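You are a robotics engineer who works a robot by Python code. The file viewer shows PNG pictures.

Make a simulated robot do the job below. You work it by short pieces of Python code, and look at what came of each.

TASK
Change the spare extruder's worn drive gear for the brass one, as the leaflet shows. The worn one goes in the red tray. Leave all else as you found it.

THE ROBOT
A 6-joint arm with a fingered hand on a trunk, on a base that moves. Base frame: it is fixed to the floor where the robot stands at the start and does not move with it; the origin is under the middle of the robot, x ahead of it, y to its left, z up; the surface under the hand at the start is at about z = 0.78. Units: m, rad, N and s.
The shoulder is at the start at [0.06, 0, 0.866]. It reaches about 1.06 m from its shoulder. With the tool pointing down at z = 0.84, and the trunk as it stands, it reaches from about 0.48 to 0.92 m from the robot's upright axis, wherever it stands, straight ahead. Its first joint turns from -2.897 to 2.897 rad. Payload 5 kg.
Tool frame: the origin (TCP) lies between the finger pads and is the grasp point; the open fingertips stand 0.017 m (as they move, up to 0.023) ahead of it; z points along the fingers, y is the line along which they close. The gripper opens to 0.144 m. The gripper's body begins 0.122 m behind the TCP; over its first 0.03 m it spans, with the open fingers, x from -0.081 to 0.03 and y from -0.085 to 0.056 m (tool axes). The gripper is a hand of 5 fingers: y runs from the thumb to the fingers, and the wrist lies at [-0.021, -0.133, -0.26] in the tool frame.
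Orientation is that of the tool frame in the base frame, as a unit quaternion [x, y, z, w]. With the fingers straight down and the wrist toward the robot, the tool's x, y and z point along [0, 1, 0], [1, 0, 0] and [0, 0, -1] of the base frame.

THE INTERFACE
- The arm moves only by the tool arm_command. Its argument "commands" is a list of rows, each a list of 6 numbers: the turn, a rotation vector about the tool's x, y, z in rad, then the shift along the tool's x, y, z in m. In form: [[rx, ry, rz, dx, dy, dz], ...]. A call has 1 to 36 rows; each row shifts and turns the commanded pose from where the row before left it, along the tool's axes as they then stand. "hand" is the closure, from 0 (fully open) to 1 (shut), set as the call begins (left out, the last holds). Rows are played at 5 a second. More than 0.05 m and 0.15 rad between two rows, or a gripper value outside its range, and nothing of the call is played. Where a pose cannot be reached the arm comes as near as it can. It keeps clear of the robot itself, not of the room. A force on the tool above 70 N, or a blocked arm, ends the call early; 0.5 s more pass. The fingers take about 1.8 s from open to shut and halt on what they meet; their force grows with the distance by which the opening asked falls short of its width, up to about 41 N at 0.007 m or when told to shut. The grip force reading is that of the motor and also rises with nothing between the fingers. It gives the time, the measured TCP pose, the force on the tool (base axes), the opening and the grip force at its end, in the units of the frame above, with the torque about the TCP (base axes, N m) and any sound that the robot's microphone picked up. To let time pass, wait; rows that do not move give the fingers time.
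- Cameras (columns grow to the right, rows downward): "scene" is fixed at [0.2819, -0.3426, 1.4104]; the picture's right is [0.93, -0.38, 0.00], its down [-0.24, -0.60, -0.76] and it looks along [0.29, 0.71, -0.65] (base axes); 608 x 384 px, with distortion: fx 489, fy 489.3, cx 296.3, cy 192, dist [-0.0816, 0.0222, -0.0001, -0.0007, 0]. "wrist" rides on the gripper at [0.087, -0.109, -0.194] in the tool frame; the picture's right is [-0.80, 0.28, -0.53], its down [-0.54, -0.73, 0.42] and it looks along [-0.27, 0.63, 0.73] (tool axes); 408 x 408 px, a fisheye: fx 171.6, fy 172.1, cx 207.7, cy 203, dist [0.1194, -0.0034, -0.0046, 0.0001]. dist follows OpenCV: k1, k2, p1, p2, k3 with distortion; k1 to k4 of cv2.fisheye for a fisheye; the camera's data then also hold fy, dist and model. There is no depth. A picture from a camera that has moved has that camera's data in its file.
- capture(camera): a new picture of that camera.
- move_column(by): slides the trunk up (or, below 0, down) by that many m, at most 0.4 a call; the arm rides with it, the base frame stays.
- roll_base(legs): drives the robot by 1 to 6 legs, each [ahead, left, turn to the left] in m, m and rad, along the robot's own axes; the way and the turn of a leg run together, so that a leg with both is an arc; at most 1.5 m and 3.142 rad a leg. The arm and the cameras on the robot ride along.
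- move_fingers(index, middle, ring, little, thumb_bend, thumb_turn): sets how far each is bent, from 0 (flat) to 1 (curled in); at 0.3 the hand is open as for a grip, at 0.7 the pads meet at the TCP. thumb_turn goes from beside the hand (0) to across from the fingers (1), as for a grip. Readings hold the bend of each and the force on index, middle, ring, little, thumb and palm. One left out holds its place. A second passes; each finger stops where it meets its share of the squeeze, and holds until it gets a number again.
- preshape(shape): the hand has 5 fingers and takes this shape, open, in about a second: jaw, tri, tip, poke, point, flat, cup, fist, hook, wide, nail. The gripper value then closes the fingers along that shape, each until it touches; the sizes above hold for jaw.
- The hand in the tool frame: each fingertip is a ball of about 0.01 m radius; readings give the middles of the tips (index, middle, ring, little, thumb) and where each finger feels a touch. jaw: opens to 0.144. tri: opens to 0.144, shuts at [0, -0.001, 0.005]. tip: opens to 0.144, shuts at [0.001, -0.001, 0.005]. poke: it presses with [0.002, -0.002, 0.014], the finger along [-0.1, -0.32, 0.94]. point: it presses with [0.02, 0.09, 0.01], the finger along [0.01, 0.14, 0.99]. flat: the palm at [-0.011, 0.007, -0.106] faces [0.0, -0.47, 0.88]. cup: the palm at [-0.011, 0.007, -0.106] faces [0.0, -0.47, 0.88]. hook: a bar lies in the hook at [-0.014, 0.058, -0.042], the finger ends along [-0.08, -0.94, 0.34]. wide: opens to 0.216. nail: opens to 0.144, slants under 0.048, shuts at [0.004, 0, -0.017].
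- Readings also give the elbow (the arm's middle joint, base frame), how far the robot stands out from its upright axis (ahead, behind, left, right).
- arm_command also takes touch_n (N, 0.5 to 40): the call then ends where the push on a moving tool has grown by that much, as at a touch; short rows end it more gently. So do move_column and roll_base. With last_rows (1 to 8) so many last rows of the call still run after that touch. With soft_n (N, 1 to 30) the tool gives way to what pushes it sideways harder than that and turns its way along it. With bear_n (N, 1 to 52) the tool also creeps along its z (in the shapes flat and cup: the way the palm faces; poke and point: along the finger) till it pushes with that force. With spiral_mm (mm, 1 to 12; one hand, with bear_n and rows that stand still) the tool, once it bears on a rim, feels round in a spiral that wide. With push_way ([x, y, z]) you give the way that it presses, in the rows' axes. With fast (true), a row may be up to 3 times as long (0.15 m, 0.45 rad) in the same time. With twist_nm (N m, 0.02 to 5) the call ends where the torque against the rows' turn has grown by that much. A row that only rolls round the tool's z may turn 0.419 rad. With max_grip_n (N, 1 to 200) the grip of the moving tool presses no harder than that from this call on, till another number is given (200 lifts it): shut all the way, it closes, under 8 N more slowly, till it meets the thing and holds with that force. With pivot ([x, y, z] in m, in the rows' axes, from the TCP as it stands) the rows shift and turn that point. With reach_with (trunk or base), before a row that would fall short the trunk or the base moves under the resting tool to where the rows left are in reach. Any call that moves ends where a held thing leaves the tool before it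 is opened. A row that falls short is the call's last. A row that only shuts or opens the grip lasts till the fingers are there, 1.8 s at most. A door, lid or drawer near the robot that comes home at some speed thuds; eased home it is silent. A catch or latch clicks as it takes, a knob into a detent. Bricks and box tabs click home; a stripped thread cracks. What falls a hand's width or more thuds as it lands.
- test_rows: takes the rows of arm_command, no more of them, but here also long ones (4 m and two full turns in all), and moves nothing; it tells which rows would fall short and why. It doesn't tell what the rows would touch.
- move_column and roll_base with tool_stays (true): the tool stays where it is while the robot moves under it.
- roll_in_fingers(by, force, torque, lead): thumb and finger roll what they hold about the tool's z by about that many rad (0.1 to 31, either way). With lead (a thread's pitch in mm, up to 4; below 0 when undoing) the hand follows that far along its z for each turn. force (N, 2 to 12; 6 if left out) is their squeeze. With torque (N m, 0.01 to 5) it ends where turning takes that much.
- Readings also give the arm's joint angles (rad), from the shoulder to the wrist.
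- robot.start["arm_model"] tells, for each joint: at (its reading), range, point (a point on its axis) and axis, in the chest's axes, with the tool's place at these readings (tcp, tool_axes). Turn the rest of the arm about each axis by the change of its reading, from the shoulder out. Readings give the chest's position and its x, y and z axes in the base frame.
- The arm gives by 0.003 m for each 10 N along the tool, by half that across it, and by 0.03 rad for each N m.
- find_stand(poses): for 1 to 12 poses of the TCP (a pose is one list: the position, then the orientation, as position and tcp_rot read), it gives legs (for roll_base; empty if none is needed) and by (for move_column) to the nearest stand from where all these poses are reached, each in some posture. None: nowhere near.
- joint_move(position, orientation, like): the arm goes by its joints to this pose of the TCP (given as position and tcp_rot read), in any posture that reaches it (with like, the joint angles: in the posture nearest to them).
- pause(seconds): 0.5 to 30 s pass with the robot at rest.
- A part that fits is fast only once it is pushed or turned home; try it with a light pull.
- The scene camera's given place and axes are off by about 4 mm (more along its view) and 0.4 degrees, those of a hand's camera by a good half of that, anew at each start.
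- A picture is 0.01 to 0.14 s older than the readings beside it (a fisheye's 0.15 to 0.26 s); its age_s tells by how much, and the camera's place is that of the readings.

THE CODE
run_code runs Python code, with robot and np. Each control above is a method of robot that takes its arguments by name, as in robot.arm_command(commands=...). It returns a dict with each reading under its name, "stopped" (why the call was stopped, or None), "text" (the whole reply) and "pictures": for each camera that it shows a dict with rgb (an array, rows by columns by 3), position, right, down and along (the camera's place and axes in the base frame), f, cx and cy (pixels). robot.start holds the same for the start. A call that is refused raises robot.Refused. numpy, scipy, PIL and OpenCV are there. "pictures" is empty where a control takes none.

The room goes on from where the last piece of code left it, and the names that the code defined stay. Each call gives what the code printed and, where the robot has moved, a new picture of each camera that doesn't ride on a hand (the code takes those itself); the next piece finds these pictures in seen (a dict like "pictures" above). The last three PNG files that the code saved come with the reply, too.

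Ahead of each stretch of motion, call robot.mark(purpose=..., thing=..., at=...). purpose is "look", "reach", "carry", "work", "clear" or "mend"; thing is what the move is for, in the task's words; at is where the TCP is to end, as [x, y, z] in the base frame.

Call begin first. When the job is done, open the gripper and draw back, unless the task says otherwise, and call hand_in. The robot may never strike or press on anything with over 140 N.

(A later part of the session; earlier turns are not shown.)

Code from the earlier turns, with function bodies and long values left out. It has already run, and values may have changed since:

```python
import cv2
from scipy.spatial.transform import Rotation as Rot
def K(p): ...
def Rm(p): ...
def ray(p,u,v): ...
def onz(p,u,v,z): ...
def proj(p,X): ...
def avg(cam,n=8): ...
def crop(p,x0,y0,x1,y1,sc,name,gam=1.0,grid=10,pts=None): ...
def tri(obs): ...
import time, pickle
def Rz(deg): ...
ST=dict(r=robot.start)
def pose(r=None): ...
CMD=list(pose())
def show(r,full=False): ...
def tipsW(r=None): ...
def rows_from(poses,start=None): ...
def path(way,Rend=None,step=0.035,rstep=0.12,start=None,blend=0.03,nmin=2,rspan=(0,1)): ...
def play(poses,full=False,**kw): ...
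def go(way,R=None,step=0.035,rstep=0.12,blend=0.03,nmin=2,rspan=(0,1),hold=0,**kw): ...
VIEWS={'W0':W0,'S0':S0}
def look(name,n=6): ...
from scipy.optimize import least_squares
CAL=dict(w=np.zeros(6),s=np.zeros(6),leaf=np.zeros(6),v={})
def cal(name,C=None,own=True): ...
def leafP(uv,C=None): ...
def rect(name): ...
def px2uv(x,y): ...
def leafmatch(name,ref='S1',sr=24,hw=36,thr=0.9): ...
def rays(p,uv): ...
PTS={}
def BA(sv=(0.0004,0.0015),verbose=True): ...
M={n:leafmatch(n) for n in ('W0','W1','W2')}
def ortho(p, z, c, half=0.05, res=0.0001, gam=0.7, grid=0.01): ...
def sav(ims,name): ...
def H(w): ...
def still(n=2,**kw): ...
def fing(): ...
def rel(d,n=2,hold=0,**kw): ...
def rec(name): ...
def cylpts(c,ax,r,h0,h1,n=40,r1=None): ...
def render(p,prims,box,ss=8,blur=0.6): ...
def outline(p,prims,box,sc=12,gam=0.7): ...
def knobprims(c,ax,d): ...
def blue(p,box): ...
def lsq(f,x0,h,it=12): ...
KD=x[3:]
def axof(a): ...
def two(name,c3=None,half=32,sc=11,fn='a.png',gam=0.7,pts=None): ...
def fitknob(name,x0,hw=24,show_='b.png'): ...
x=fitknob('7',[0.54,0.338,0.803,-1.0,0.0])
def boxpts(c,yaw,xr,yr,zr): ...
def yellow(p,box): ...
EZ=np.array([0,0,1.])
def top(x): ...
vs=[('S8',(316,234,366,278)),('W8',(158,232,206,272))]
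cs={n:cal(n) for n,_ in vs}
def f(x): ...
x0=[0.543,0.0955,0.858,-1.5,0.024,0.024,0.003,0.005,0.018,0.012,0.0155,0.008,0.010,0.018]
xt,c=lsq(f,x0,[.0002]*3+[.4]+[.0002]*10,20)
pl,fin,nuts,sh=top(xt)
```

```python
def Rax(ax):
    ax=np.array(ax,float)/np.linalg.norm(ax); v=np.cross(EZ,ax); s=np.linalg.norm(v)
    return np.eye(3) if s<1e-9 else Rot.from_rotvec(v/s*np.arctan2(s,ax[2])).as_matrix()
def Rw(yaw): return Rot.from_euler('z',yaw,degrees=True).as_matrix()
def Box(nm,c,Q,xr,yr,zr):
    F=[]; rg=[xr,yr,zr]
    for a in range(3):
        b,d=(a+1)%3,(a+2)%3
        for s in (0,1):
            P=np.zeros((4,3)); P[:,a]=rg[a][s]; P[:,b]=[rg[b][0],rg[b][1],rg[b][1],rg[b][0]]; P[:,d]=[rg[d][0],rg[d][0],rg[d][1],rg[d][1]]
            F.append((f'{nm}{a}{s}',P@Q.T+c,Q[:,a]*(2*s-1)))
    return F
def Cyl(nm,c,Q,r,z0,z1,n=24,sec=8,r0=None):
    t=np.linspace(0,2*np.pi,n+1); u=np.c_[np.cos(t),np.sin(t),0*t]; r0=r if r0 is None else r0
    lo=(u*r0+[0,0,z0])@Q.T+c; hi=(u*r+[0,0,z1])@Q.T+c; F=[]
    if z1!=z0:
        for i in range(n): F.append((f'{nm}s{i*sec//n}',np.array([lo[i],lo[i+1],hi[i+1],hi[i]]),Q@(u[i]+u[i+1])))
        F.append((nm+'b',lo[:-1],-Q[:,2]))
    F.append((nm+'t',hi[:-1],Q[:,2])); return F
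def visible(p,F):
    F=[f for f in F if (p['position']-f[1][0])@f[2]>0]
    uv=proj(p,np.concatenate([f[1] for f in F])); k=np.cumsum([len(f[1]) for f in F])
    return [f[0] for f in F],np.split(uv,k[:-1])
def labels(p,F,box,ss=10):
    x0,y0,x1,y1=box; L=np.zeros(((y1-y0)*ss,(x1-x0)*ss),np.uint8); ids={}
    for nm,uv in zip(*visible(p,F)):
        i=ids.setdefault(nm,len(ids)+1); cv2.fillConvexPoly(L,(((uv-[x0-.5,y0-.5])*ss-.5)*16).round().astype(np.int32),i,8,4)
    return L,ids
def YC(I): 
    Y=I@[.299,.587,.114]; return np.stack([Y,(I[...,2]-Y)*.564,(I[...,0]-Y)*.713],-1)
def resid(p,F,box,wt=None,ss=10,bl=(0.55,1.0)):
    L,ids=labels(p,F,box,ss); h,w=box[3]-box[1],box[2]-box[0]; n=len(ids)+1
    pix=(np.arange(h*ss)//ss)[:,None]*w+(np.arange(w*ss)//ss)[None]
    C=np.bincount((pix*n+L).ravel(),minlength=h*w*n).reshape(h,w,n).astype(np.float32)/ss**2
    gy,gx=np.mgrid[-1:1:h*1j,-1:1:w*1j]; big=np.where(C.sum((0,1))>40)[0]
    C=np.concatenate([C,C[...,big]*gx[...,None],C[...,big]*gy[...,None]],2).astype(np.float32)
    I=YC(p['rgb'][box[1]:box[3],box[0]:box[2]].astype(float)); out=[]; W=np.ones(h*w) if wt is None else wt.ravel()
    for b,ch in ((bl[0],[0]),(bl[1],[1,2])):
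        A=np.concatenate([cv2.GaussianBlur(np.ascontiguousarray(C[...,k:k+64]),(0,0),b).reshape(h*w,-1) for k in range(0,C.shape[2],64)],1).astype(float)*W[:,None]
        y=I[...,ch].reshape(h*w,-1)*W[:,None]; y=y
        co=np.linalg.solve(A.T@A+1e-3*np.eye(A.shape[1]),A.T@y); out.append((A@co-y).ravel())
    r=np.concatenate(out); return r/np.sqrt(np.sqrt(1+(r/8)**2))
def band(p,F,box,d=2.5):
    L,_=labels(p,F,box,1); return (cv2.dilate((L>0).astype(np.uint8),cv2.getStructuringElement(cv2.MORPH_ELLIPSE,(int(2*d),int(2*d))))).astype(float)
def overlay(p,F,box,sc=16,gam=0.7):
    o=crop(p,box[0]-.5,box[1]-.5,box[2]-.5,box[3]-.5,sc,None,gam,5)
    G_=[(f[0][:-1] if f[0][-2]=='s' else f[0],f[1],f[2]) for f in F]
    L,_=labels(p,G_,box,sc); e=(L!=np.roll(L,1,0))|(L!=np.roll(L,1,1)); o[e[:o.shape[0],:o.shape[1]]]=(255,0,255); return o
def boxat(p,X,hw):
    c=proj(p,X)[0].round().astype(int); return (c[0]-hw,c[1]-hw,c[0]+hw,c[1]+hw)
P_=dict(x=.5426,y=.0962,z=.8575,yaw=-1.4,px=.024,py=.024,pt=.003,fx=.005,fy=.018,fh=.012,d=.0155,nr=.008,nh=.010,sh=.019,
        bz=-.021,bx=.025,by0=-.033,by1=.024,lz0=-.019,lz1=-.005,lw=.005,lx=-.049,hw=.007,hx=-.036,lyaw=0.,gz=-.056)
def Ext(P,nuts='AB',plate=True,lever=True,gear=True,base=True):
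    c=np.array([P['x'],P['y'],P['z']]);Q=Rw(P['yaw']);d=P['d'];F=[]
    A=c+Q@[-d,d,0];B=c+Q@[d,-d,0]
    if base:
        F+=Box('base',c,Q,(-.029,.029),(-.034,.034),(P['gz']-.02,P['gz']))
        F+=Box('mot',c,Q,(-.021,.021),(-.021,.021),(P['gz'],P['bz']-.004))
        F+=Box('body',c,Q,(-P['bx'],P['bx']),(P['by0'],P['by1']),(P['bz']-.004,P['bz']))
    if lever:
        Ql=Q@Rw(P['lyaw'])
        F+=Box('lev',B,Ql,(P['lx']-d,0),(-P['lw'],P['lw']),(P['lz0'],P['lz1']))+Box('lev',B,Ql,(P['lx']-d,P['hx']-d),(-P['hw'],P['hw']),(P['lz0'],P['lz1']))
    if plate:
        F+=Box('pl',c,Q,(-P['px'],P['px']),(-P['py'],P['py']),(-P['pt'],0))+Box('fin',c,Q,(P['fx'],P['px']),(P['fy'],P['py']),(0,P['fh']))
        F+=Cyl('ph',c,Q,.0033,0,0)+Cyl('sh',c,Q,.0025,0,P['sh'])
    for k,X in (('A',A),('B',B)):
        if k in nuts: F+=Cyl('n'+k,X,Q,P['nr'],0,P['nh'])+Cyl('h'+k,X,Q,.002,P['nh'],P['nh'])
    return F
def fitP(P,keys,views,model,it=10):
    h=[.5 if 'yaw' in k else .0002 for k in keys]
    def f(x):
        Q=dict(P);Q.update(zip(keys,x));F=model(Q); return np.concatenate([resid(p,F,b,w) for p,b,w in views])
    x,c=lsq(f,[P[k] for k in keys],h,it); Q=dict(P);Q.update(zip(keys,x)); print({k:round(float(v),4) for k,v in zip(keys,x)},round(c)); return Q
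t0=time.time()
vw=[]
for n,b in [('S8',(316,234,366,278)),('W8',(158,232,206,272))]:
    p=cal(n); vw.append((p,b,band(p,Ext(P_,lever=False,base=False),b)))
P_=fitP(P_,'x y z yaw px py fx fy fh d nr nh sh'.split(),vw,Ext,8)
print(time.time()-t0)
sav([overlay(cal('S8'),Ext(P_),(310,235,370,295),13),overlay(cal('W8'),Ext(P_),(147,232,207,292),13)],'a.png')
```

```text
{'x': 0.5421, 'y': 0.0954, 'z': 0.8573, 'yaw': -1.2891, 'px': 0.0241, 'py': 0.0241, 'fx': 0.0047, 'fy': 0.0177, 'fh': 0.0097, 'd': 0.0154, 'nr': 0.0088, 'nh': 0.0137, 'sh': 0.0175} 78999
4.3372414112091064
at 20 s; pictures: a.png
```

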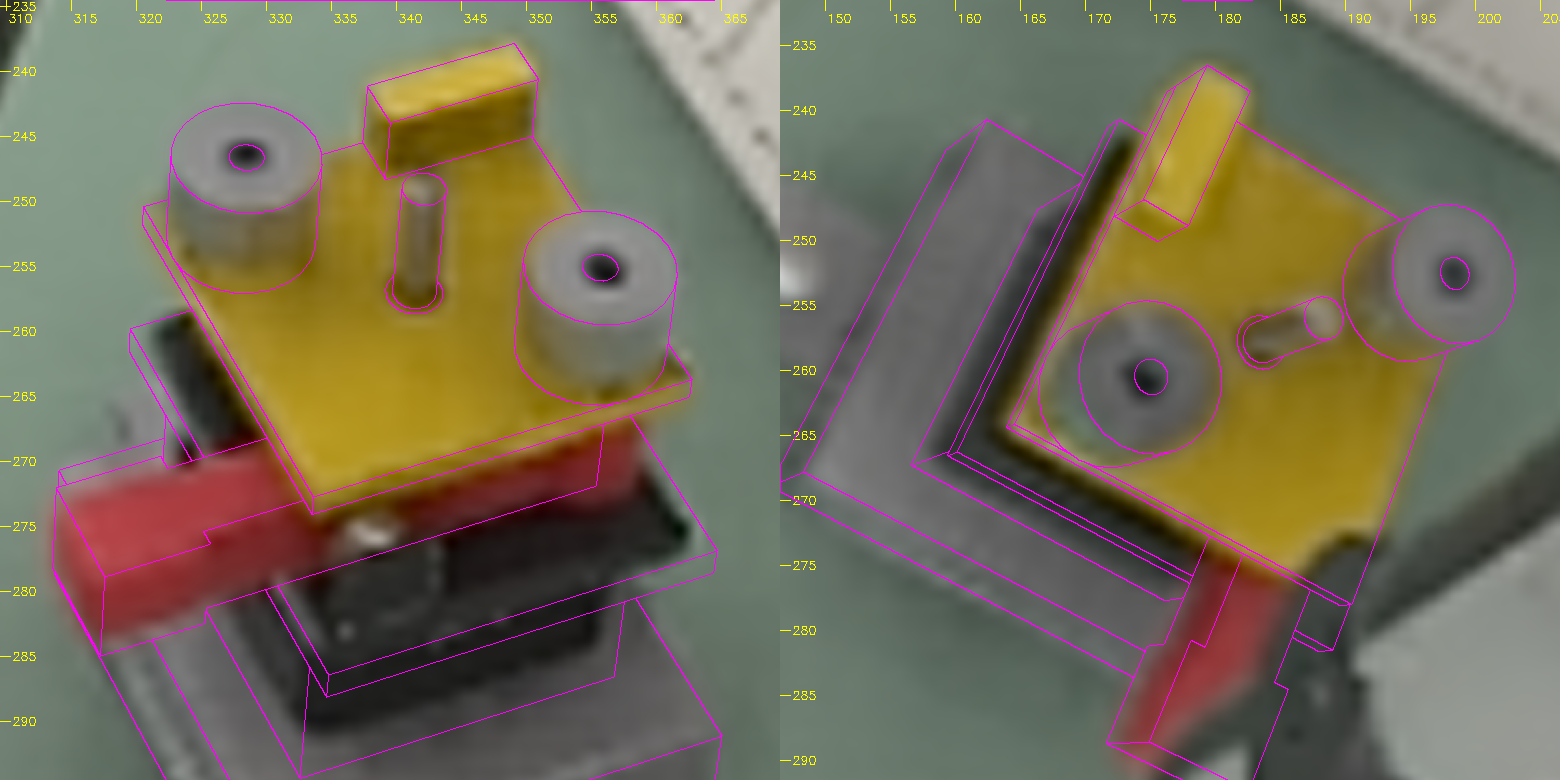

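```python
def site(k,P=None):
    P=P or P_; c=np.array([P['x'],P['y'],P['z']]);Q=Rw(P['yaw']);d=P['d']
    return c+Q@dict(A=[-d,d,0],B=[d,-d,0],C=[0,0,0])[k]
print(site('A'),site('B'))
CMD[:]=pose()[0]+CAL['v']['W8'][:3]*0.5,Rz(0)
B=site('B'); t=np.r_[B[:2]-(Rz(45)@[0.003,0,0])[:2],0.893]
r=go([t],Rz(45),hand=H(0.028),hold=1,full=True); fing()
look('9'); two('9',None,40,9,pts=tipsW()[[0,4]])
```

```text
[0.52708237 0.11113587 0.85732237] [0.55710639 0.07972953 0.85732237]
time_s: 22.9
position: [0.5572, 0.0789, 0.8908]
tcp_rot: [0.382, 0.924, -0.002, -0.002]
contact_force: [1.3, -0.1, -0.6]
torque: [0.0, -0.01, 0.04]
width: 0.0281
finger_force: 0.0
shape: nail
bend: [0.72, 0.93, 0.95, 0.96, 0.48, 1.0]
finger forces: [0.1, 0.0, 0.1, 0.0, 0.0, 0.1]
fingertips: [[0.0036, 0.0224, -0.0163], [-0.0131, -0.0047, -0.0678], [-0.0352, -0.0097, -0.0792], [-0.0522, -0.0118, -0.0879], [0.0033, -0.0258, -0.0183]]
joint angles: [0.072, -0.072, 0.0, 1.906, 0.293, 1.108, -1.424]
elbow: [0.0722, -0.0006, 1.2215]
joints allow a turn about the tool's z of: [3.142, -1.396]
trunk travel left (down, up): [-0.275, 0.315]
robot x, y, heading: [-0.0028, 0.002, 0.002]
stands out: [0.644, 0.319, 0.319, 0.319]
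chest position: [0.0018, -0.0004, 0.8661]
chest axes: [[1.0, 0.0, -0.0007], [0.0, 1.0, -0.0005], [0.0007, 0.0005, 1.0]]
tips tool [ 0.0036  0.0224 -0.0163] [ 0.0033 -0.0258 -0.0183] mid world [0.5536 0.0802 0.9081] grip 0.0 {}
noise 3.867188287181837
noise 0.6635194318887031
at 23 s; pictures: scene, a.png
```

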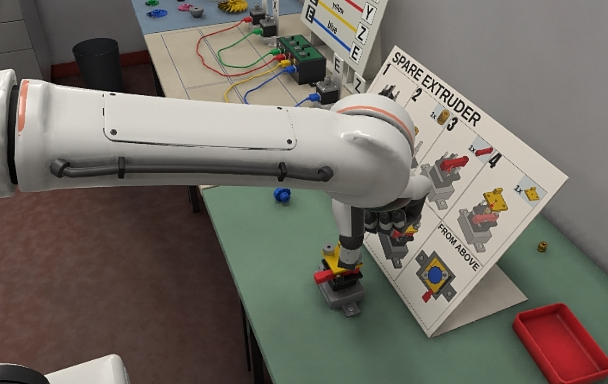

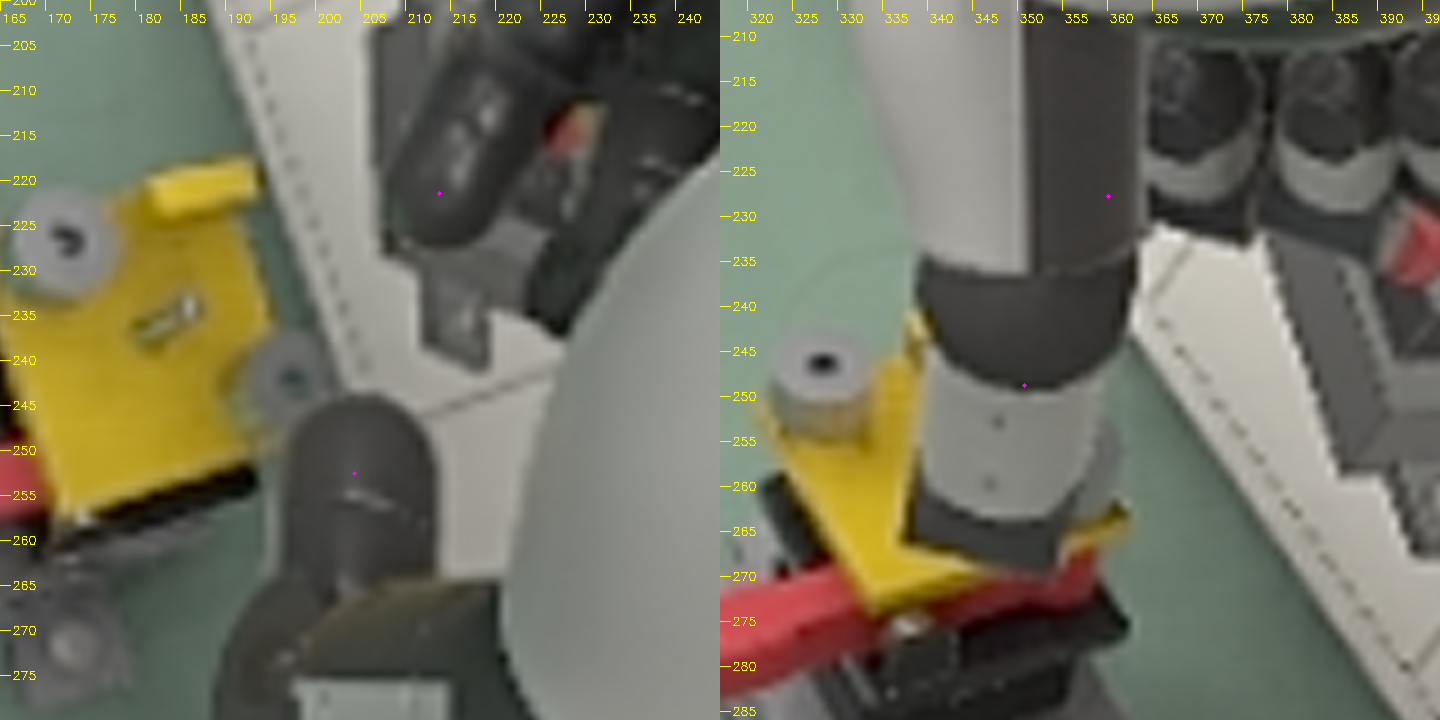

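```python
def fingermask(p,box,st=None,extra=[]):
    # hides the pixels that thumb and index may cover
    st=st or p['state']; R=Rot.from_quat(st['tcp_rot']).as_matrix(); pos=np.array(st['position']); t=np.array(st['fingertips'])
    nail=st['shape']=='nail' and st['width']<0.045
    prs=[]
    def sph(c,r):
        d=np.array([[np.cos(a)*np.cos(b),np.sin(a)*np.cos(b),np.sin(b)] for a in np.linspace(0,6.28,14) for b in np.linspace(-1.57,1.57,8)]); return (np.array(c)+r*d)@R.T+pos
    dI,dT=([0,.026,-.016],[0,-.028,-.010]) if nail else ([0,.016,-.03],[0,-.014,-.03])
    prs.append(np.r_[sph(t[0],.012),sph(t[0]+dI,.013)]); prs.append(np.r_[sph(t[4],.014),sph(t[4]+dT,.017)])
    prs.append(np.r_[sph(t[4]+dT,.017),sph([0,-.055,-.075],.024)]); prs.append(np.r_[sph([0,-.055,-.075],.024),sph([0,-.04,-.13],.03)])
    return render(p,prs+extra,box,2,0)>0.05
def locate(n,model,P=None,keys='x y',hw=26,X=None,extra=[],bandF=None,fn=None,it=6):
    P=P or P_; p=cal(n); X=site('C',P) if X is None else X; b=boxat(p,X,hw)
    w=band(p,bandF or model(P),b)*(~fingermask(p,b,extra=extra))
    Q=fitP(P,keys.split(),[(p,b,w)],model,it)
    if fn:
        o=overlay(p,model(Q),b,14); m=np.kron(w,np.ones((14,14)))[:o.shape[0],:o.shape[1]]; o=(o*(0.6+0.4*m[...,None])).astype(np.uint8); sav(o,fn)
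    return Q
def clean(n):
    s=cal('S1'); o=leafP([[0,0],[1,0],[0,1]]); nr=np.cross(o[1]-o[0],o[2]-o[0])
    if not M[n]: return
    a=np.array([m[0] for m in M[n]]);b=np.array([m[1] for m in M[n]]); d=rays(s,a)
    e=proj(cal(n),s['position']+d*(((o[0]-s['position'])@nr)/(d@nr))[:,None])-b
    e=np.linalg.norm(e-np.median(e,0),axis=1); M[n]=[m for m,k in zip(M[n],e) if k<0.8]
P_.update(z=.858,nh=.013,pt=.004,nr=.0086,fh=.009,sh=.017)
PTS.pop('knob'); PTS['ext']=[]
TOPM=lambda P:Ext(P,lever=False,base=False)
for n in ('S8','W8','W9'):
    Q=locate(n,TOPM,fn='a.png'); PTS['ext'].append((n,tuple(proj(cal(n),site('C',Q))[0]),0.12))
M['W9']=leafmatch('W9'); clean('W9'); clean('W7'); clean('W3'); clean('W5'); print(len(M['W9']))
X=BA(sv=(0.0009,0.0015))['ext']; P_.update(x=X[0],y=X[1],z=X[2])
def truepose(n):
    st=VIEWS[n]['state']; p=VIEWS[n]; y=CAL['v'].get(n,np.zeros(6))
    R=Rm(p)@RC.T
    return np.array(st['position'])+y[:3],Rot.from_rotvec(y[3:]).as_matrix()@R
RC=Rot.from_matrix([pose(VIEWS[n]['state'])[1].T@Rm(VIEWS[n]) for n in M]).mean().as_matrix()
p,R=truepose('W9'); print(p,'B in tool',(R.T@(site('B')-p)).round(4),np.degrees(Rot.from_matrix(R@Rz(45).T).as_rotvec()))
for n in M: print(n,(truepose(n)[0]*1000).round(1),np.array(VIEWS[n]['state']['position'])*1000)
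```

```text
{'x': 0.5422, 'y': 0.0954} 95983
{'x': 0.5419, 'y': 0.0955} 75295
{'x': 0.5418, 'y': 0.0957} 88549
57
{'W0': 0.09, 'W1': 0.09, 'W2': 0.12, 'W3': 0.07, 'W5': 0.05, 'W6': 0.08, 'W7': 0.08, 'W8': 0.07, 'W9': 0.05, 'ext:S8': [-0.02, 0.01], 'ext:W8': [0.04, -0.04], 'ext:W9': [-0.03, -0.0]}
w [ 0.3  0.2  0.3 -2.  -1.1 -1.7] s [-1.4  0.2 -1.5  3.  10.1  0.3]
W0 [-0.2  -0.9   0.55 -0.86 -0.28  0.  ]
W1 [-0.51 -0.96 -0.58 -0.33  0.46 -0.4 ]
W2 [-0.56  2.08  1.22  2.23  0.06  0.2 ]
W3 [ 0.68  0.44  0.13 -1.32  0.51  0.87]
W5 [-0.24  1.32 -0.28  0.4  -0.14 -0.25]
W6 [ 0.17  0.15 -0.62  0.32  0.29  0.58]
W7 [ 0.01  0.17 -0.41  0.44  0.19  0.63]
W8 [ 0.63 -2.43  0.13 -0.95 -0.02 -0.19]
W9 [ 0.18 -0.08  0.01  0.4  -0.15 -1.31]
ext [0.542  0.0952 0.8584]
[0.55737798 0.07882251 0.8908052 ] B in tool [0.0006 0.0003 0.0324] [-0.01488539  0.18724467  0.02805125]
W0 [468.  266.7 987. ] [468.2 267.6 986.4]
W1 [467.  266.6 987.6] [467.5 267.6 988.2]
W2 [540.1  97.6 926.7] [540.7  95.5 925.5]
W3 [546.2  96.2 882.6] [545.5  95.8 882.5]
W5 [545.9  94.  904.3] [546.1  92.7 904.6]
W6 [544.3 319.1 796.2] [544.1 318.9 796.8]
W7 [544.2 319.1 796.5] [544.2 318.9 796.9]
W8 [558.6  96.3 922.1] [558.   98.7 922. ]
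W9 [557.4  78.8 890.8] [557.2  78.9 890.8]
at 23 s; pictures: a.png
```

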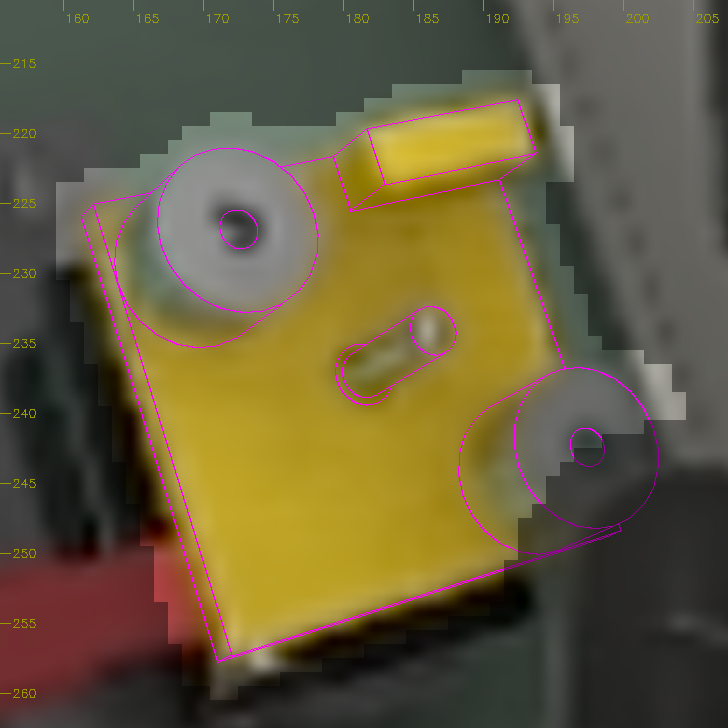

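```python
OC=np.mean([ (Rm(VIEWS[n])@RC.T).T@(VIEWS[n]['position']-VIEWS[n]['state']['position']) for n in M],0); print(OC)
for n in M: print(n,((VIEWS[n]['position']-(Rm(VIEWS[n])@RC.T)@OC-VIEWS[n]['state']['position'])*1000).round(2),end=' ')
def truepose(n):
    p=VIEWS[n]; y=CAL['v'].get(n,np.zeros(6)); R=Rm(p)@RC.T
    return p['position']-R@OC+y[:3],Rot.from_rotvec(y[3:]).as_matrix()@R
p,R=truepose('W9'); print(p)
CMD[:]=p,Rz(45)
t=site('B')-Rz(45)@[0.0037,-0.0013,0]; print(t)
r=go([[t[0],t[1],0.880],[t[0],t[1],0.862]],step=0.012,blend=0.008); fing()
r=go([[t[0],t[1],0.850]],step=0.002,touch_n=2.5,hold=0); fing()
look('10'); two('10',site('B'),30,12,pts=tipsW()[[0,4]])
```

```text
[ 0.08688264 -0.10897678 -0.19436179]
W0 [-0.43  0.59  0.28] W1 [0.15 0.53 0.37] W2 [-0.27 -1.77  0.07] W3 [-0.32 -2.03 -1.83] W5 [-0.14 -0.89  0.73] W6 [0.97 0.42 0.31] W7 [0.93 0.48 0.36] W8 [-1.19  2.35 -1.26] W9 [-0.    0.44  0.95] [0.55737713 0.07926531 0.89176014]
[0.56059081 0.07780013 0.8584346 ]
t 24.0 pos [0.5626 0.0792 0.8618] yaw 45.08 tilt [-0.3  -0.12] F [-0.1, 0.0, -0.7] T [-0.02, 0.02, 0.03] w 0.0278 ff [0.1, 0.0, 0.0, 0.0, 0.0, 0.0] stop None
tips tool [ 0.0035  0.0251 -0.0157] [ 0.003  -0.0257 -0.0162] mid world [0.5602 0.0813 0.8778] grip 0.0 {}
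t 26.1 pos [0.5622 0.0781 0.8499] yaw 45.08 tilt [-0.34 -0.23] F [0.6, 0.7, -0.6] T [-0.01, 0.01, -0.01] w 0.0278 ff [0.0, 0.0, 0.0, 0.2, 0.0, 0.0] stop None
tips tool [ 0.0035  0.0251 -0.0157] [ 0.003  -0.0257 -0.0162] mid world [0.5598 0.0802 0.8659] grip 0.0 {}
noise 4.573489159114424
noise 0.6634392338379113
at 26 s; pictures: scene, a.png
```

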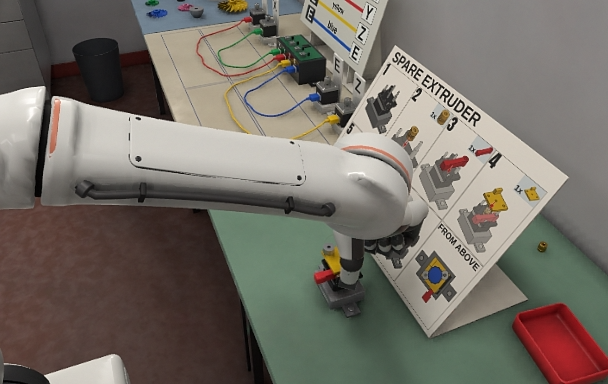

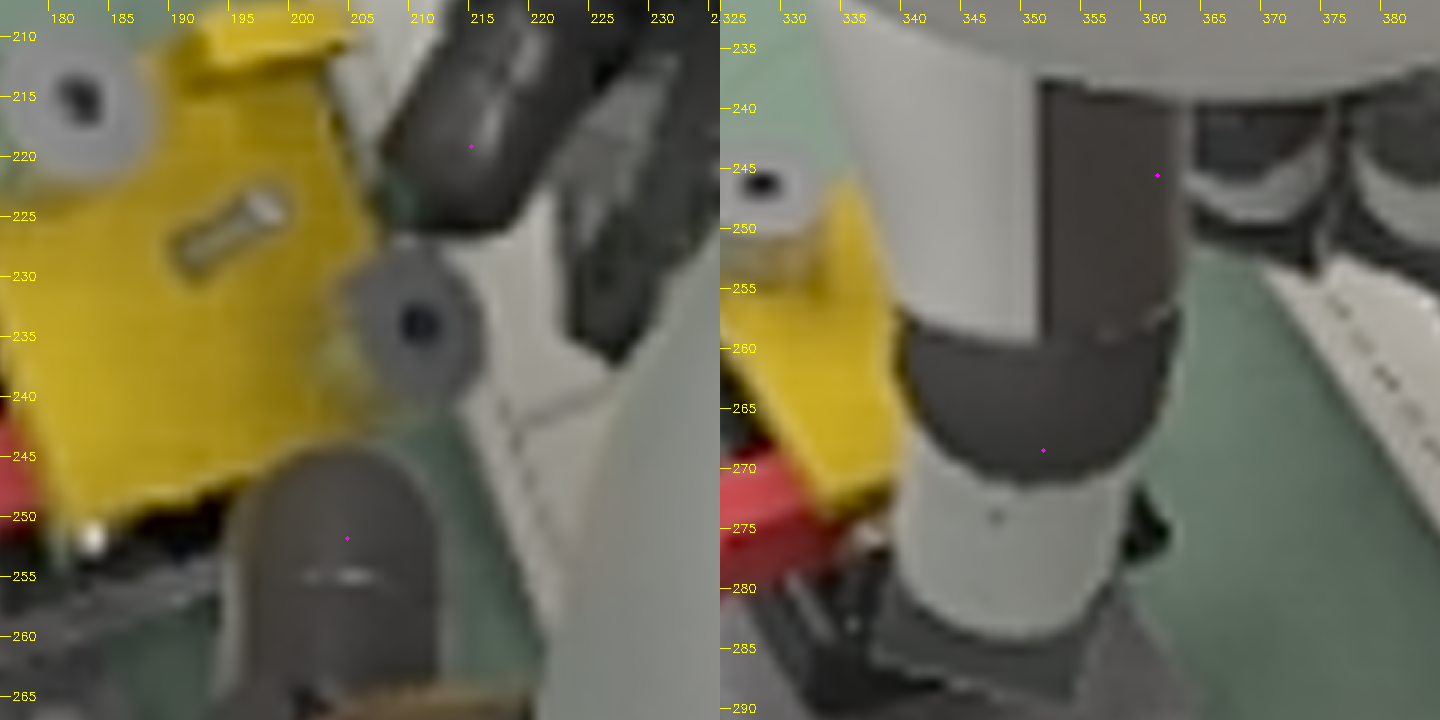

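```python
def refine(n,model=None,P=None,usext=True,fn=None,extra=[],bandF=None,keys='x y'):
    # pose of one wrist view from the leaflet (and the extruder), the rest of the calibration fixed
    P=P or P_; M[n]=leafmatch(n); clean(n)
    s=cal('S1'); o=leafP([[0,0],[1,0],[0,1]]); nr=np.cross(o[1]-o[0],o[2]-o[0])
    if M[n]:
        a=np.array([m[0] for m in M[n]]);b=np.array([m[1] for m in M[n]]); d=rays(s,a)
        X=s['position']+d*(((o[0]-s['position'])@nr)/(d@nr))[:,None]; sg=np.full(len(X),.3)
    else: X=np.zeros((0,3));b=np.zeros((0,2));sg=np.zeros(0)
    def solve():
        def res(y):
            C=dict(CAL);C['v']={n:y}; return np.r_[((proj(cal(n,C),X)-b)/sg[:,None]).ravel(),y[:3]/.001,y[3:]/.0015]
        CAL['v'][n]=least_squares(res,np.zeros(6),loss='soft_l1',f_scale=2.,x_scale=.001).x if len(X) else np.zeros(6)
    solve()
    if model:
        Q=locate(n,model,P,keys,fn=fn,extra=extra,bandF=bandF); uv=proj(cal(n),site('C',Q)); 
        X=np.r_[X,[site('C',P)]];b=np.r_[b,uv];sg=np.r_[sg,.1]; solve()
    p,R=truepose(n); print(n,'matches',len(M[n]),'corr',(CAL['v'][n]*1000).round(1),'true',(p*1000).round(1),'call',np.array(VIEWS[n]['state']['position'])*1000,'cmd',(CMD[0]*1000).round(1),'rot err deg',np.degrees(Rot.from_matrix(R@CMD[1].T).as_rotvec()).round(2))
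    return p,R
p,R=refine('W10',TOPM,fn='a.png')
print('B in tool',(R.T@(site('B')-p)).round(4))
def ontoolx(n,u,v,x):
    p,R=truepose(n); c=cal(n); o=R.T@(c['position']-p); d=R.T@ray(c,u,v); return (o+d*(x-o[0])/d[0]).round(4)
print(ontoolx('W10',211,226.3,.0035),ontoolx('W10',208,226,.0075),ontoolx('W9',209.7,229.3,.0036))
crop(VIEWS['W10'],185,195,240,280,14,'b.png',0.45,5,proj(cal('W10'),np.array(ST['r']['fingertips'])[[0,4]]@R.T+p))
crop(VIEWS['W9'],185,195,240,280,14,'c.png',0.45,5)
```

```text
{'x': 0.5423, 'y': 0.095} 114052
W10 matches 65 corr [ 0.  -0.6  0.7  2.1 -0.2 -1.9] true [561.   77.8 849.6] call [562.2  78.1 849.9] cmd [560.6  77.8 850. ] rot err deg [ 0.01  0.18 -0.03]
B in tool [ 0.004  -0.0017 -0.0088]
[ 0.0035  0.0141 -0.0134] [ 0.0075  0.0124 -0.0126] [ 0.0036  0.0093 -0.0127]
at 26 s; pictures: a.png, b.png, c.png
```

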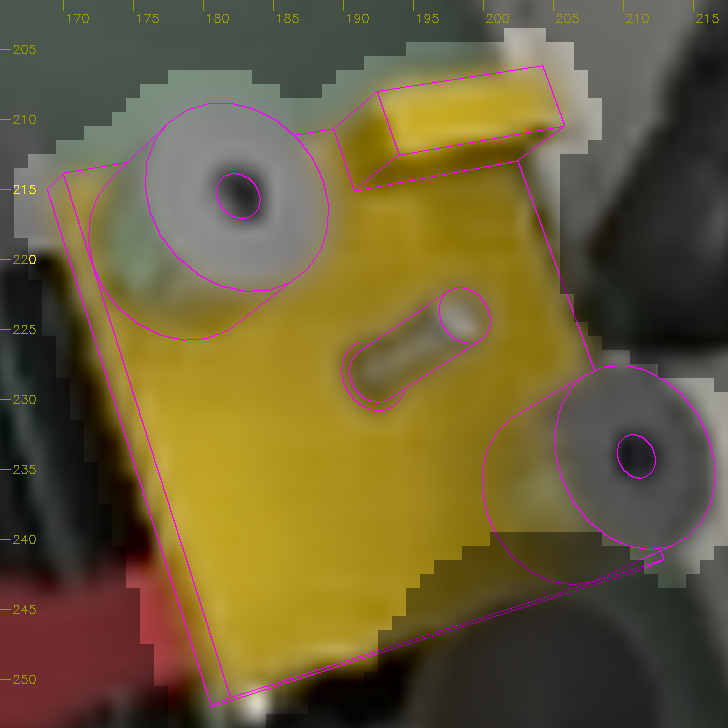

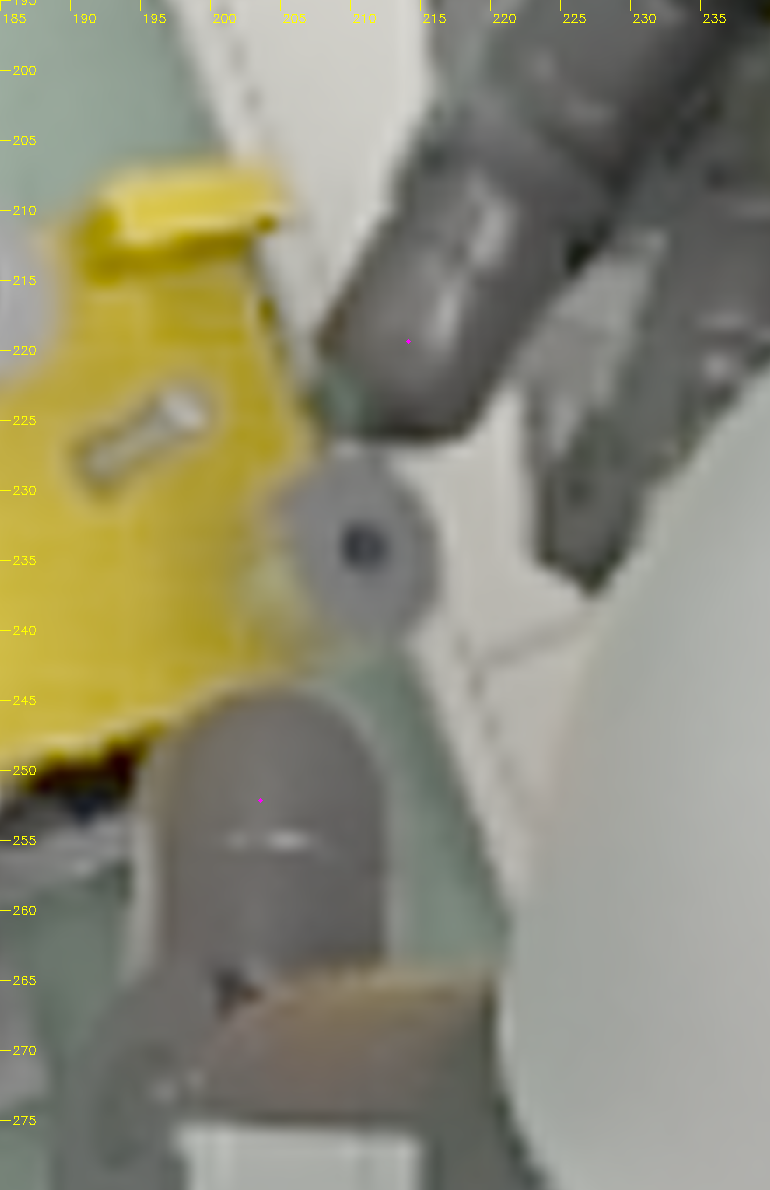

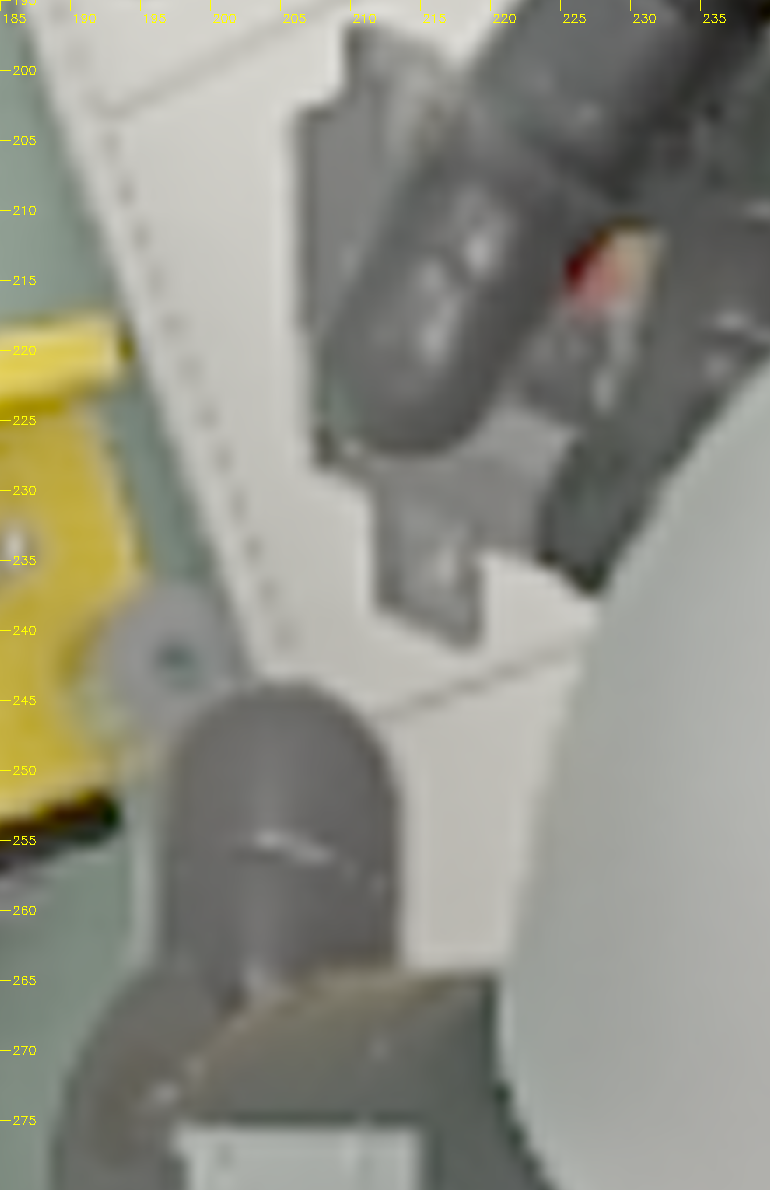

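```python
CMD[0]=p.copy()
r=go([CMD[0]+[0,0,0.002]],nmin=1)
r=still(2,hand=1,max_grip_n=6,full=True); fing()
look('11'); p,R=refine('W11',TOPM); print('B in tool',(R.T@(site('B')-p)).round(4))
two('11',site('B'),30,12,pts=tipsW()[[0,4]],gam=.5)
```

```text
t 26.5 pos [0.5612 0.0777 0.8521] yaw 45.08 tilt [-0.24 -0.27] F [0.0, -0.3, 0.1] T [0.0, 0.03, 0.02] w 0.0278 ff [0.0, 0.0, 0.0, 0.0, 0.0, 0.1] stop None
time_s: 28.0
position: [0.5626, 0.0772, 0.8496]
tcp_rot: [0.384, 0.923, -0.002, -0.002]
contact_force: [3.8, 0.1, -0.7]
mean force: [1.49, -0.94, -0.29]
torque: [0.01, -0.01, -0.04]
width: 0.0205
finger_force: 6.2
shape: nail
bend: [0.72, 0.99, 1.0, 1.0, 0.5, 1.0]
finger forces: [4.3, 0.0, 0.0, 0.0, 1.4, 0.0]
fingertips: [[0.0042, 0.0217, -0.0149], [-0.0115, -0.0061, -0.0791], [-0.0348, -0.0098, -0.0899], [-0.0519, -0.0091, -0.0968], [0.0032, -0.0199, -0.0191]]
touch: [[0.0095, 0.0161, -0.004], -, -, -, [0.0046, -0.0109, -0.0189]]
joint angles: [0.075, -0.035, 0.0, 1.969, 0.368, 1.011, -1.466]
elbow: [0.0865, -0.0007, 1.2198]
joints allow a turn about the tool's z of: [0.524, -1.396]
trunk travel left (down, up): [-0.275, 0.315]
robot x, y, heading: [-0.0028, 0.002, 0.002]
stands out: [0.648, 0.319, 0.319, 0.319]
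chest position: [0.0016, 0.0001, 0.866]
chest axes: [[1.0, 0.0001, -0.001], [-0.0001, 1.0, -0.0005], [0.001, 0.0005, 1.0]]
stopped in row 2: the held thing left the tool; the commanded pose is now the measured one
tips tool [ 0.0042  0.0217 -0.0149] [ 0.0032 -0.0199 -0.0191] mid world [0.5607 0.0805 0.8666] grip 6.2 {'mean force': [1.49, -0.94, -0.29], 'touch': [[0.0095, 0.0161, -0.004], None, None, None, [0.0046, -0.0109, -0.0189]]}
noise 3.7838485663489125
noise 0.6761146324601559
{'x': 0.5422, 'y': 0.0951} 104134
W11 matches 65 corr [-0.8 -0.5 -0.6  0.7 -0.1 -0.7] true [562.4  78.  850.2] call [562.6  77.2 849.6] cmd [562.6  77.2 849.6] rot err deg [ 0.13 -0.11  0.01]
B in tool [ 0.0048 -0.0028 -0.0082]
at 28 s; pictures: scene, a.png
```

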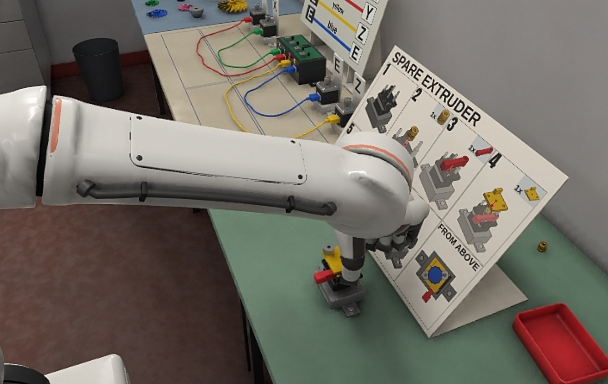

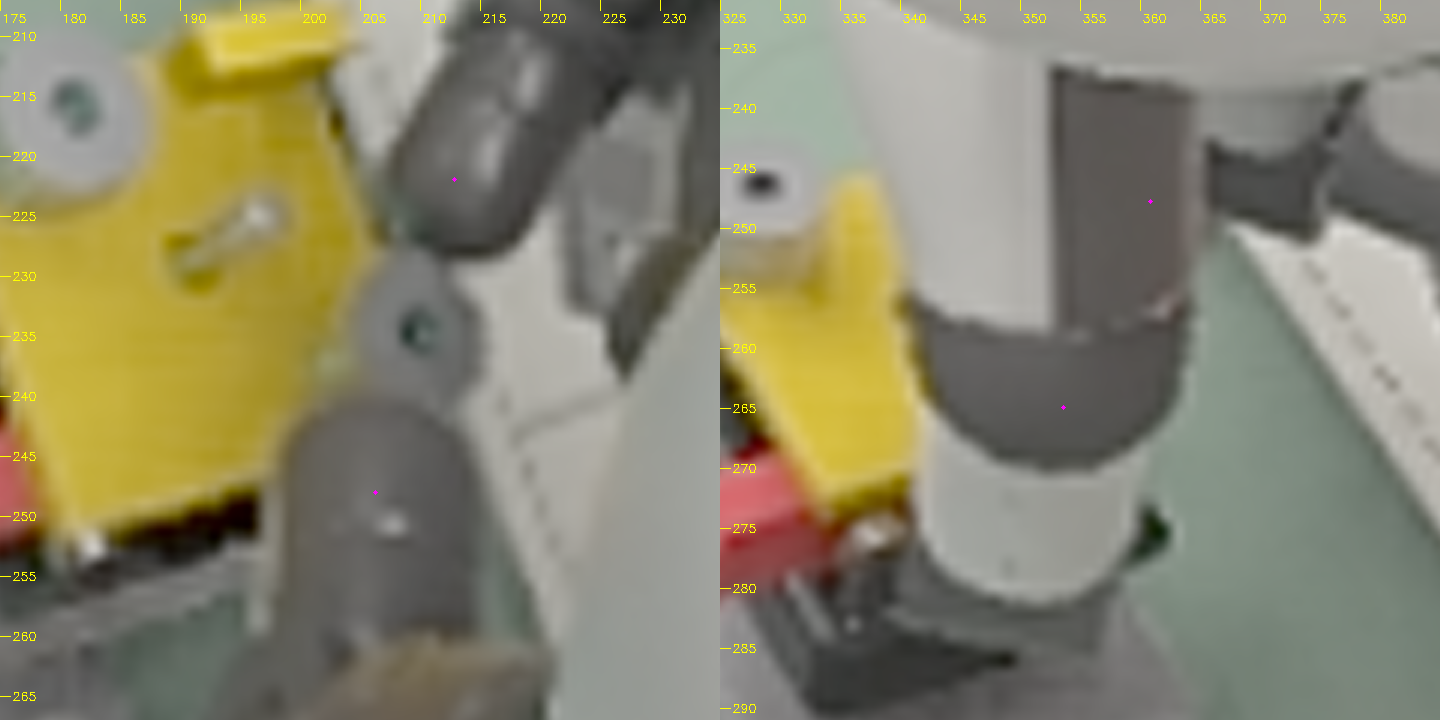

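```python
robot.mark(purpose='mend',thing='thumb nut (far right)',at=[0.56,0.077,0.854])
CMD[0]=p.copy()
t=site('B')-Rz(45)@[0.0037,0.0,0]
r=play([(CMD[0]+[0,0,0.001],Rz(45)),(CMD[0]+[0,0,0.005],Rz(45)),(np.r_[t[:2],0.8575],Rz(45))],hand=H(0.021)); fing()
c0=CMD[0].copy()
r=still(3,bear_n=2.5); print(r['text']); fing()
look('12'); p,R=refine('W12',TOPM); print('B in tool',(R.T@(site('B')-p)).round(4))
two('12',site('B'),30,12,pts=tipsW()[[0,4]],gam=.5)
```

```text
t 29.5 pos [0.5589 0.0754 0.8583] yaw 45.08 tilt [-0.24 -0.27] F [0.3, -0.8, -0.3] T [0.0, -0.01, 0.03] w 0.0209 ff [0.0, 0.0, 0.0, 0.0, 0.1, 0.0] stop None
tips tool [ 0.0027  0.0208 -0.015 ] [ 0.003  -0.0227 -0.0186] mid world [0.5563 0.0768 0.8751] grip 0.0 {}
t 30.6 pos [0.5594 0.0759 0.8555] yaw 45.08 tilt [-0.34 -0.23] F [0.7, 0.5, -0.1] T [0.02, 0.01, 0.02] w 0.0213 ff [0.1, 0.1, 0.0, 0.0, 0.0, 0.1] stop None
time_s: 30.6
position: [0.5594, 0.0759, 0.8555]
tcp_rot: [0.382, 0.924, -0.003, -0.002]
contact_force: [0.7, 0.5, -0.1]
mean force: [0.28, 0.0, 0.26]
torque: [0.02, 0.01, 0.02]
width: 0.0213
finger_force: 0.0
shape: nail
bend: [0.72, 0.93, 0.95, 0.96, 0.49, 1.0]
finger forces: [0.1, 0.1, 0.0, 0.0, 0.0, 0.1]
fingertips: [[0.0027, 0.0208, -0.015], [-0.0115, -0.005, -0.0666], [-0.035, -0.0107, -0.0792], [-0.0528, -0.0111, -0.0885], [0.003, -0.0227, -0.0186]]
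joint angles: [0.079, -0.047, 0.0, 1.97, 0.361, 1.023, -1.468]
elbow: [0.0812, -0.0013, 1.2216]
joints allow a turn about the tool's z of: [0.524, -1.396]
trunk travel left (down, up): [-0.275, 0.315]
robot x, y, heading: [-0.0028, 0.002, 0.002]
stands out: [0.644, 0.319, 0.319, 0.319]
chest position: [0.0013, 0.0001, 0.866]
chest axes: [[1.0, 0.0, -0.0006], [0.0, 1.0, -0.0004], [0.0006, 0.0004, 1.0]]
tips tool [ 0.0027  0.0208 -0.015 ] [ 0.003  -0.0227 -0.0186] mid world [0.5568 0.0773 0.8723] grip 0.0 {'mean force': [0.28, 0.0, 0.26]}
noise 5.969262021638524
noise 0.6639703271264371
{'x': 0.5421, 'y': 0.095} 106655
W12 matches 65 corr [ 1.3  0.4  0.3  1.4 -0.1 -1.5] true [559.2  77.2 854.9] call [559.4  75.9 855.5] cmd [559.4  75.9 855.5] rot err deg [ 0.23 -0.07 -0.13]
B in tool [ 0.0031  0.0001 -0.0035]
at 31 s; pictures: scene, a.png
```

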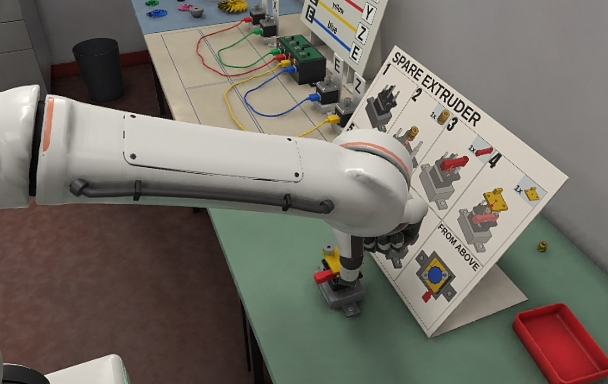

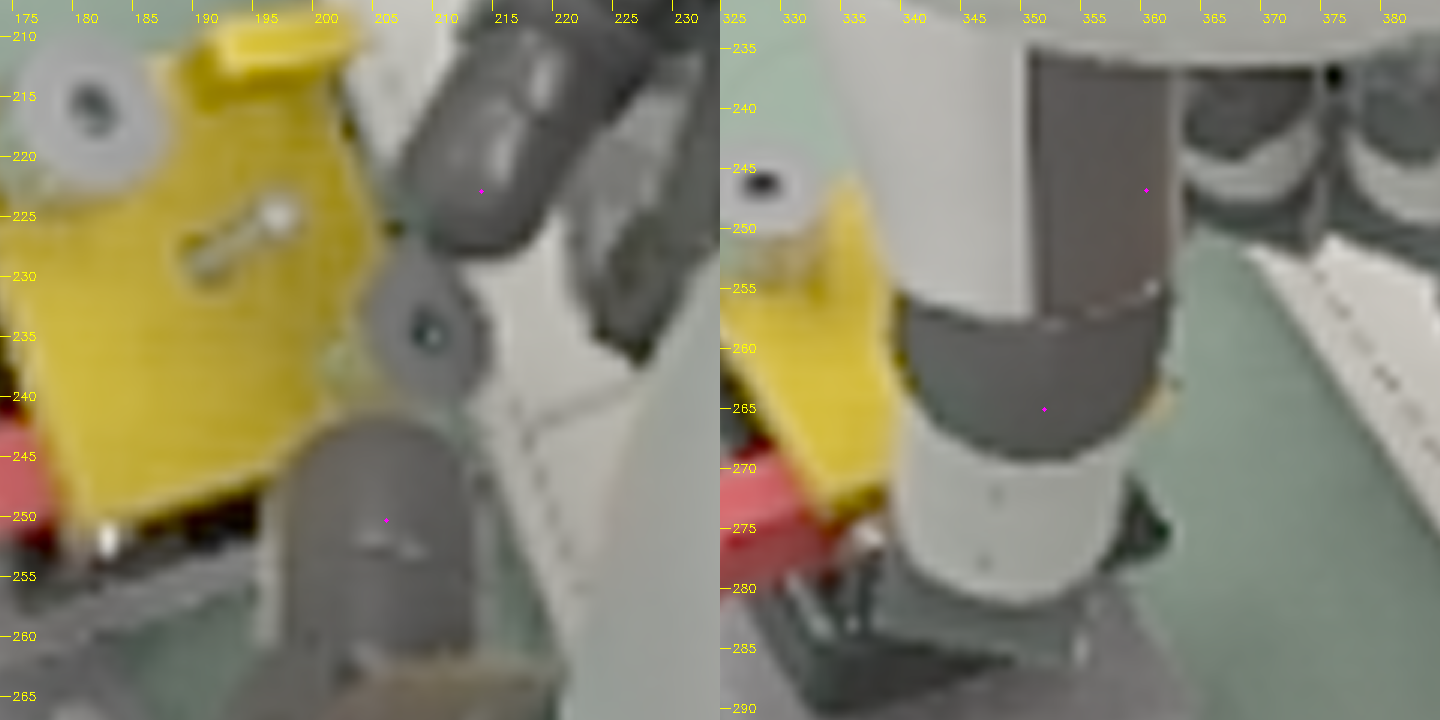

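```python
CMD[:]=p.copy(),Rz(45)
r=still(6,bear_n=3); print(r['text']); fing()
look('13'); p,R=refine('W13',TOPM); print('B in tool',(R.T@(site('B')-p)).round(4))
two('13',site('B'),30,12,pts=tipsW()[[0,4]],gam=.5)
```

```text
t 32.0 pos [0.5606 0.0759 0.852 ] yaw 45.08 tilt [-0.19 -0.17] F [0.3, 1.4, 2.4] T [0.02, -0.01, -0.01] w 0.0216 ff [2.6, 0.1, 0.1, 0.0, 0.1, 0.1] stop None
time_s: 32.0
position: [0.5606, 0.0759, 0.852]
tcp_rot: [0.382, 0.924, -0.002, -0.001]
contact_force: [0.3, 1.4, 2.4]
mean force: [0.29, 0.43, 1.4]
torque: [0.02, -0.01, -0.01]
width: 0.0216
finger_force: 0.0
shape: nail
bend: [0.72, 0.93, 0.95, 0.96, 0.49, 1.0]
finger forces: [2.6, 0.1, 0.1, 0.0, 0.1, 0.1]
fingertips: [[0.0035, 0.0204, -0.0171], [-0.0115, -0.005, -0.0666], [-0.035, -0.0107, -0.0792], [-0.0528, -0.0111, -0.0885], [0.003, -0.0227, -0.0186]]
touch: [[0.0093, 0.0147, -0.0054], -, -, -, -]
joint angles: [0.079, -0.044, 0.0, 1.974, 0.37, 1.016, -1.473]
elbow: [0.0826, -0.0008, 1.2229]
joints allow a turn about the tool's z of: [0.524, -1.396]
trunk travel left (down, up): [-0.275, 0.315]
robot x, y, heading: [-0.0028, 0.002, 0.002]
stands out: [0.645, 0.319, 0.319, 0.319]
chest position: [0.0012, 0.0001, 0.866]
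chest axes: [[1.0, 0.0, -0.0006], [0.0, 1.0, -0.0005], [0.0006, 0.0005, 1.0]]
tips tool [ 0.0035  0.0204 -0.0171] [ 0.003  -0.0227 -0.0186] mid world [0.5575 0.0774 0.8699] grip 0.0 {'mean force': [0.29, 0.43, 1.4], 'touch': [[0.0093, 0.0147, -0.0054], None, None, None, None]}
noise 4.971395412592848
noise 0.6629241222211303
{'x': 0.5422, 'y': 0.0951} 105150
W13 matches 65 corr [ 0.1  0.3  0.1  0.8 -0.5 -1. ] true [559.1  77.  851.8] call [560.6  75.9 852. ] cmd [560.6  75.9 852. ] rot err deg [ 0.25 -0.02 -0.09]
B in tool [ 0.0032  0.0003 -0.0066]
at 32 s; pictures: scene, a.png
```

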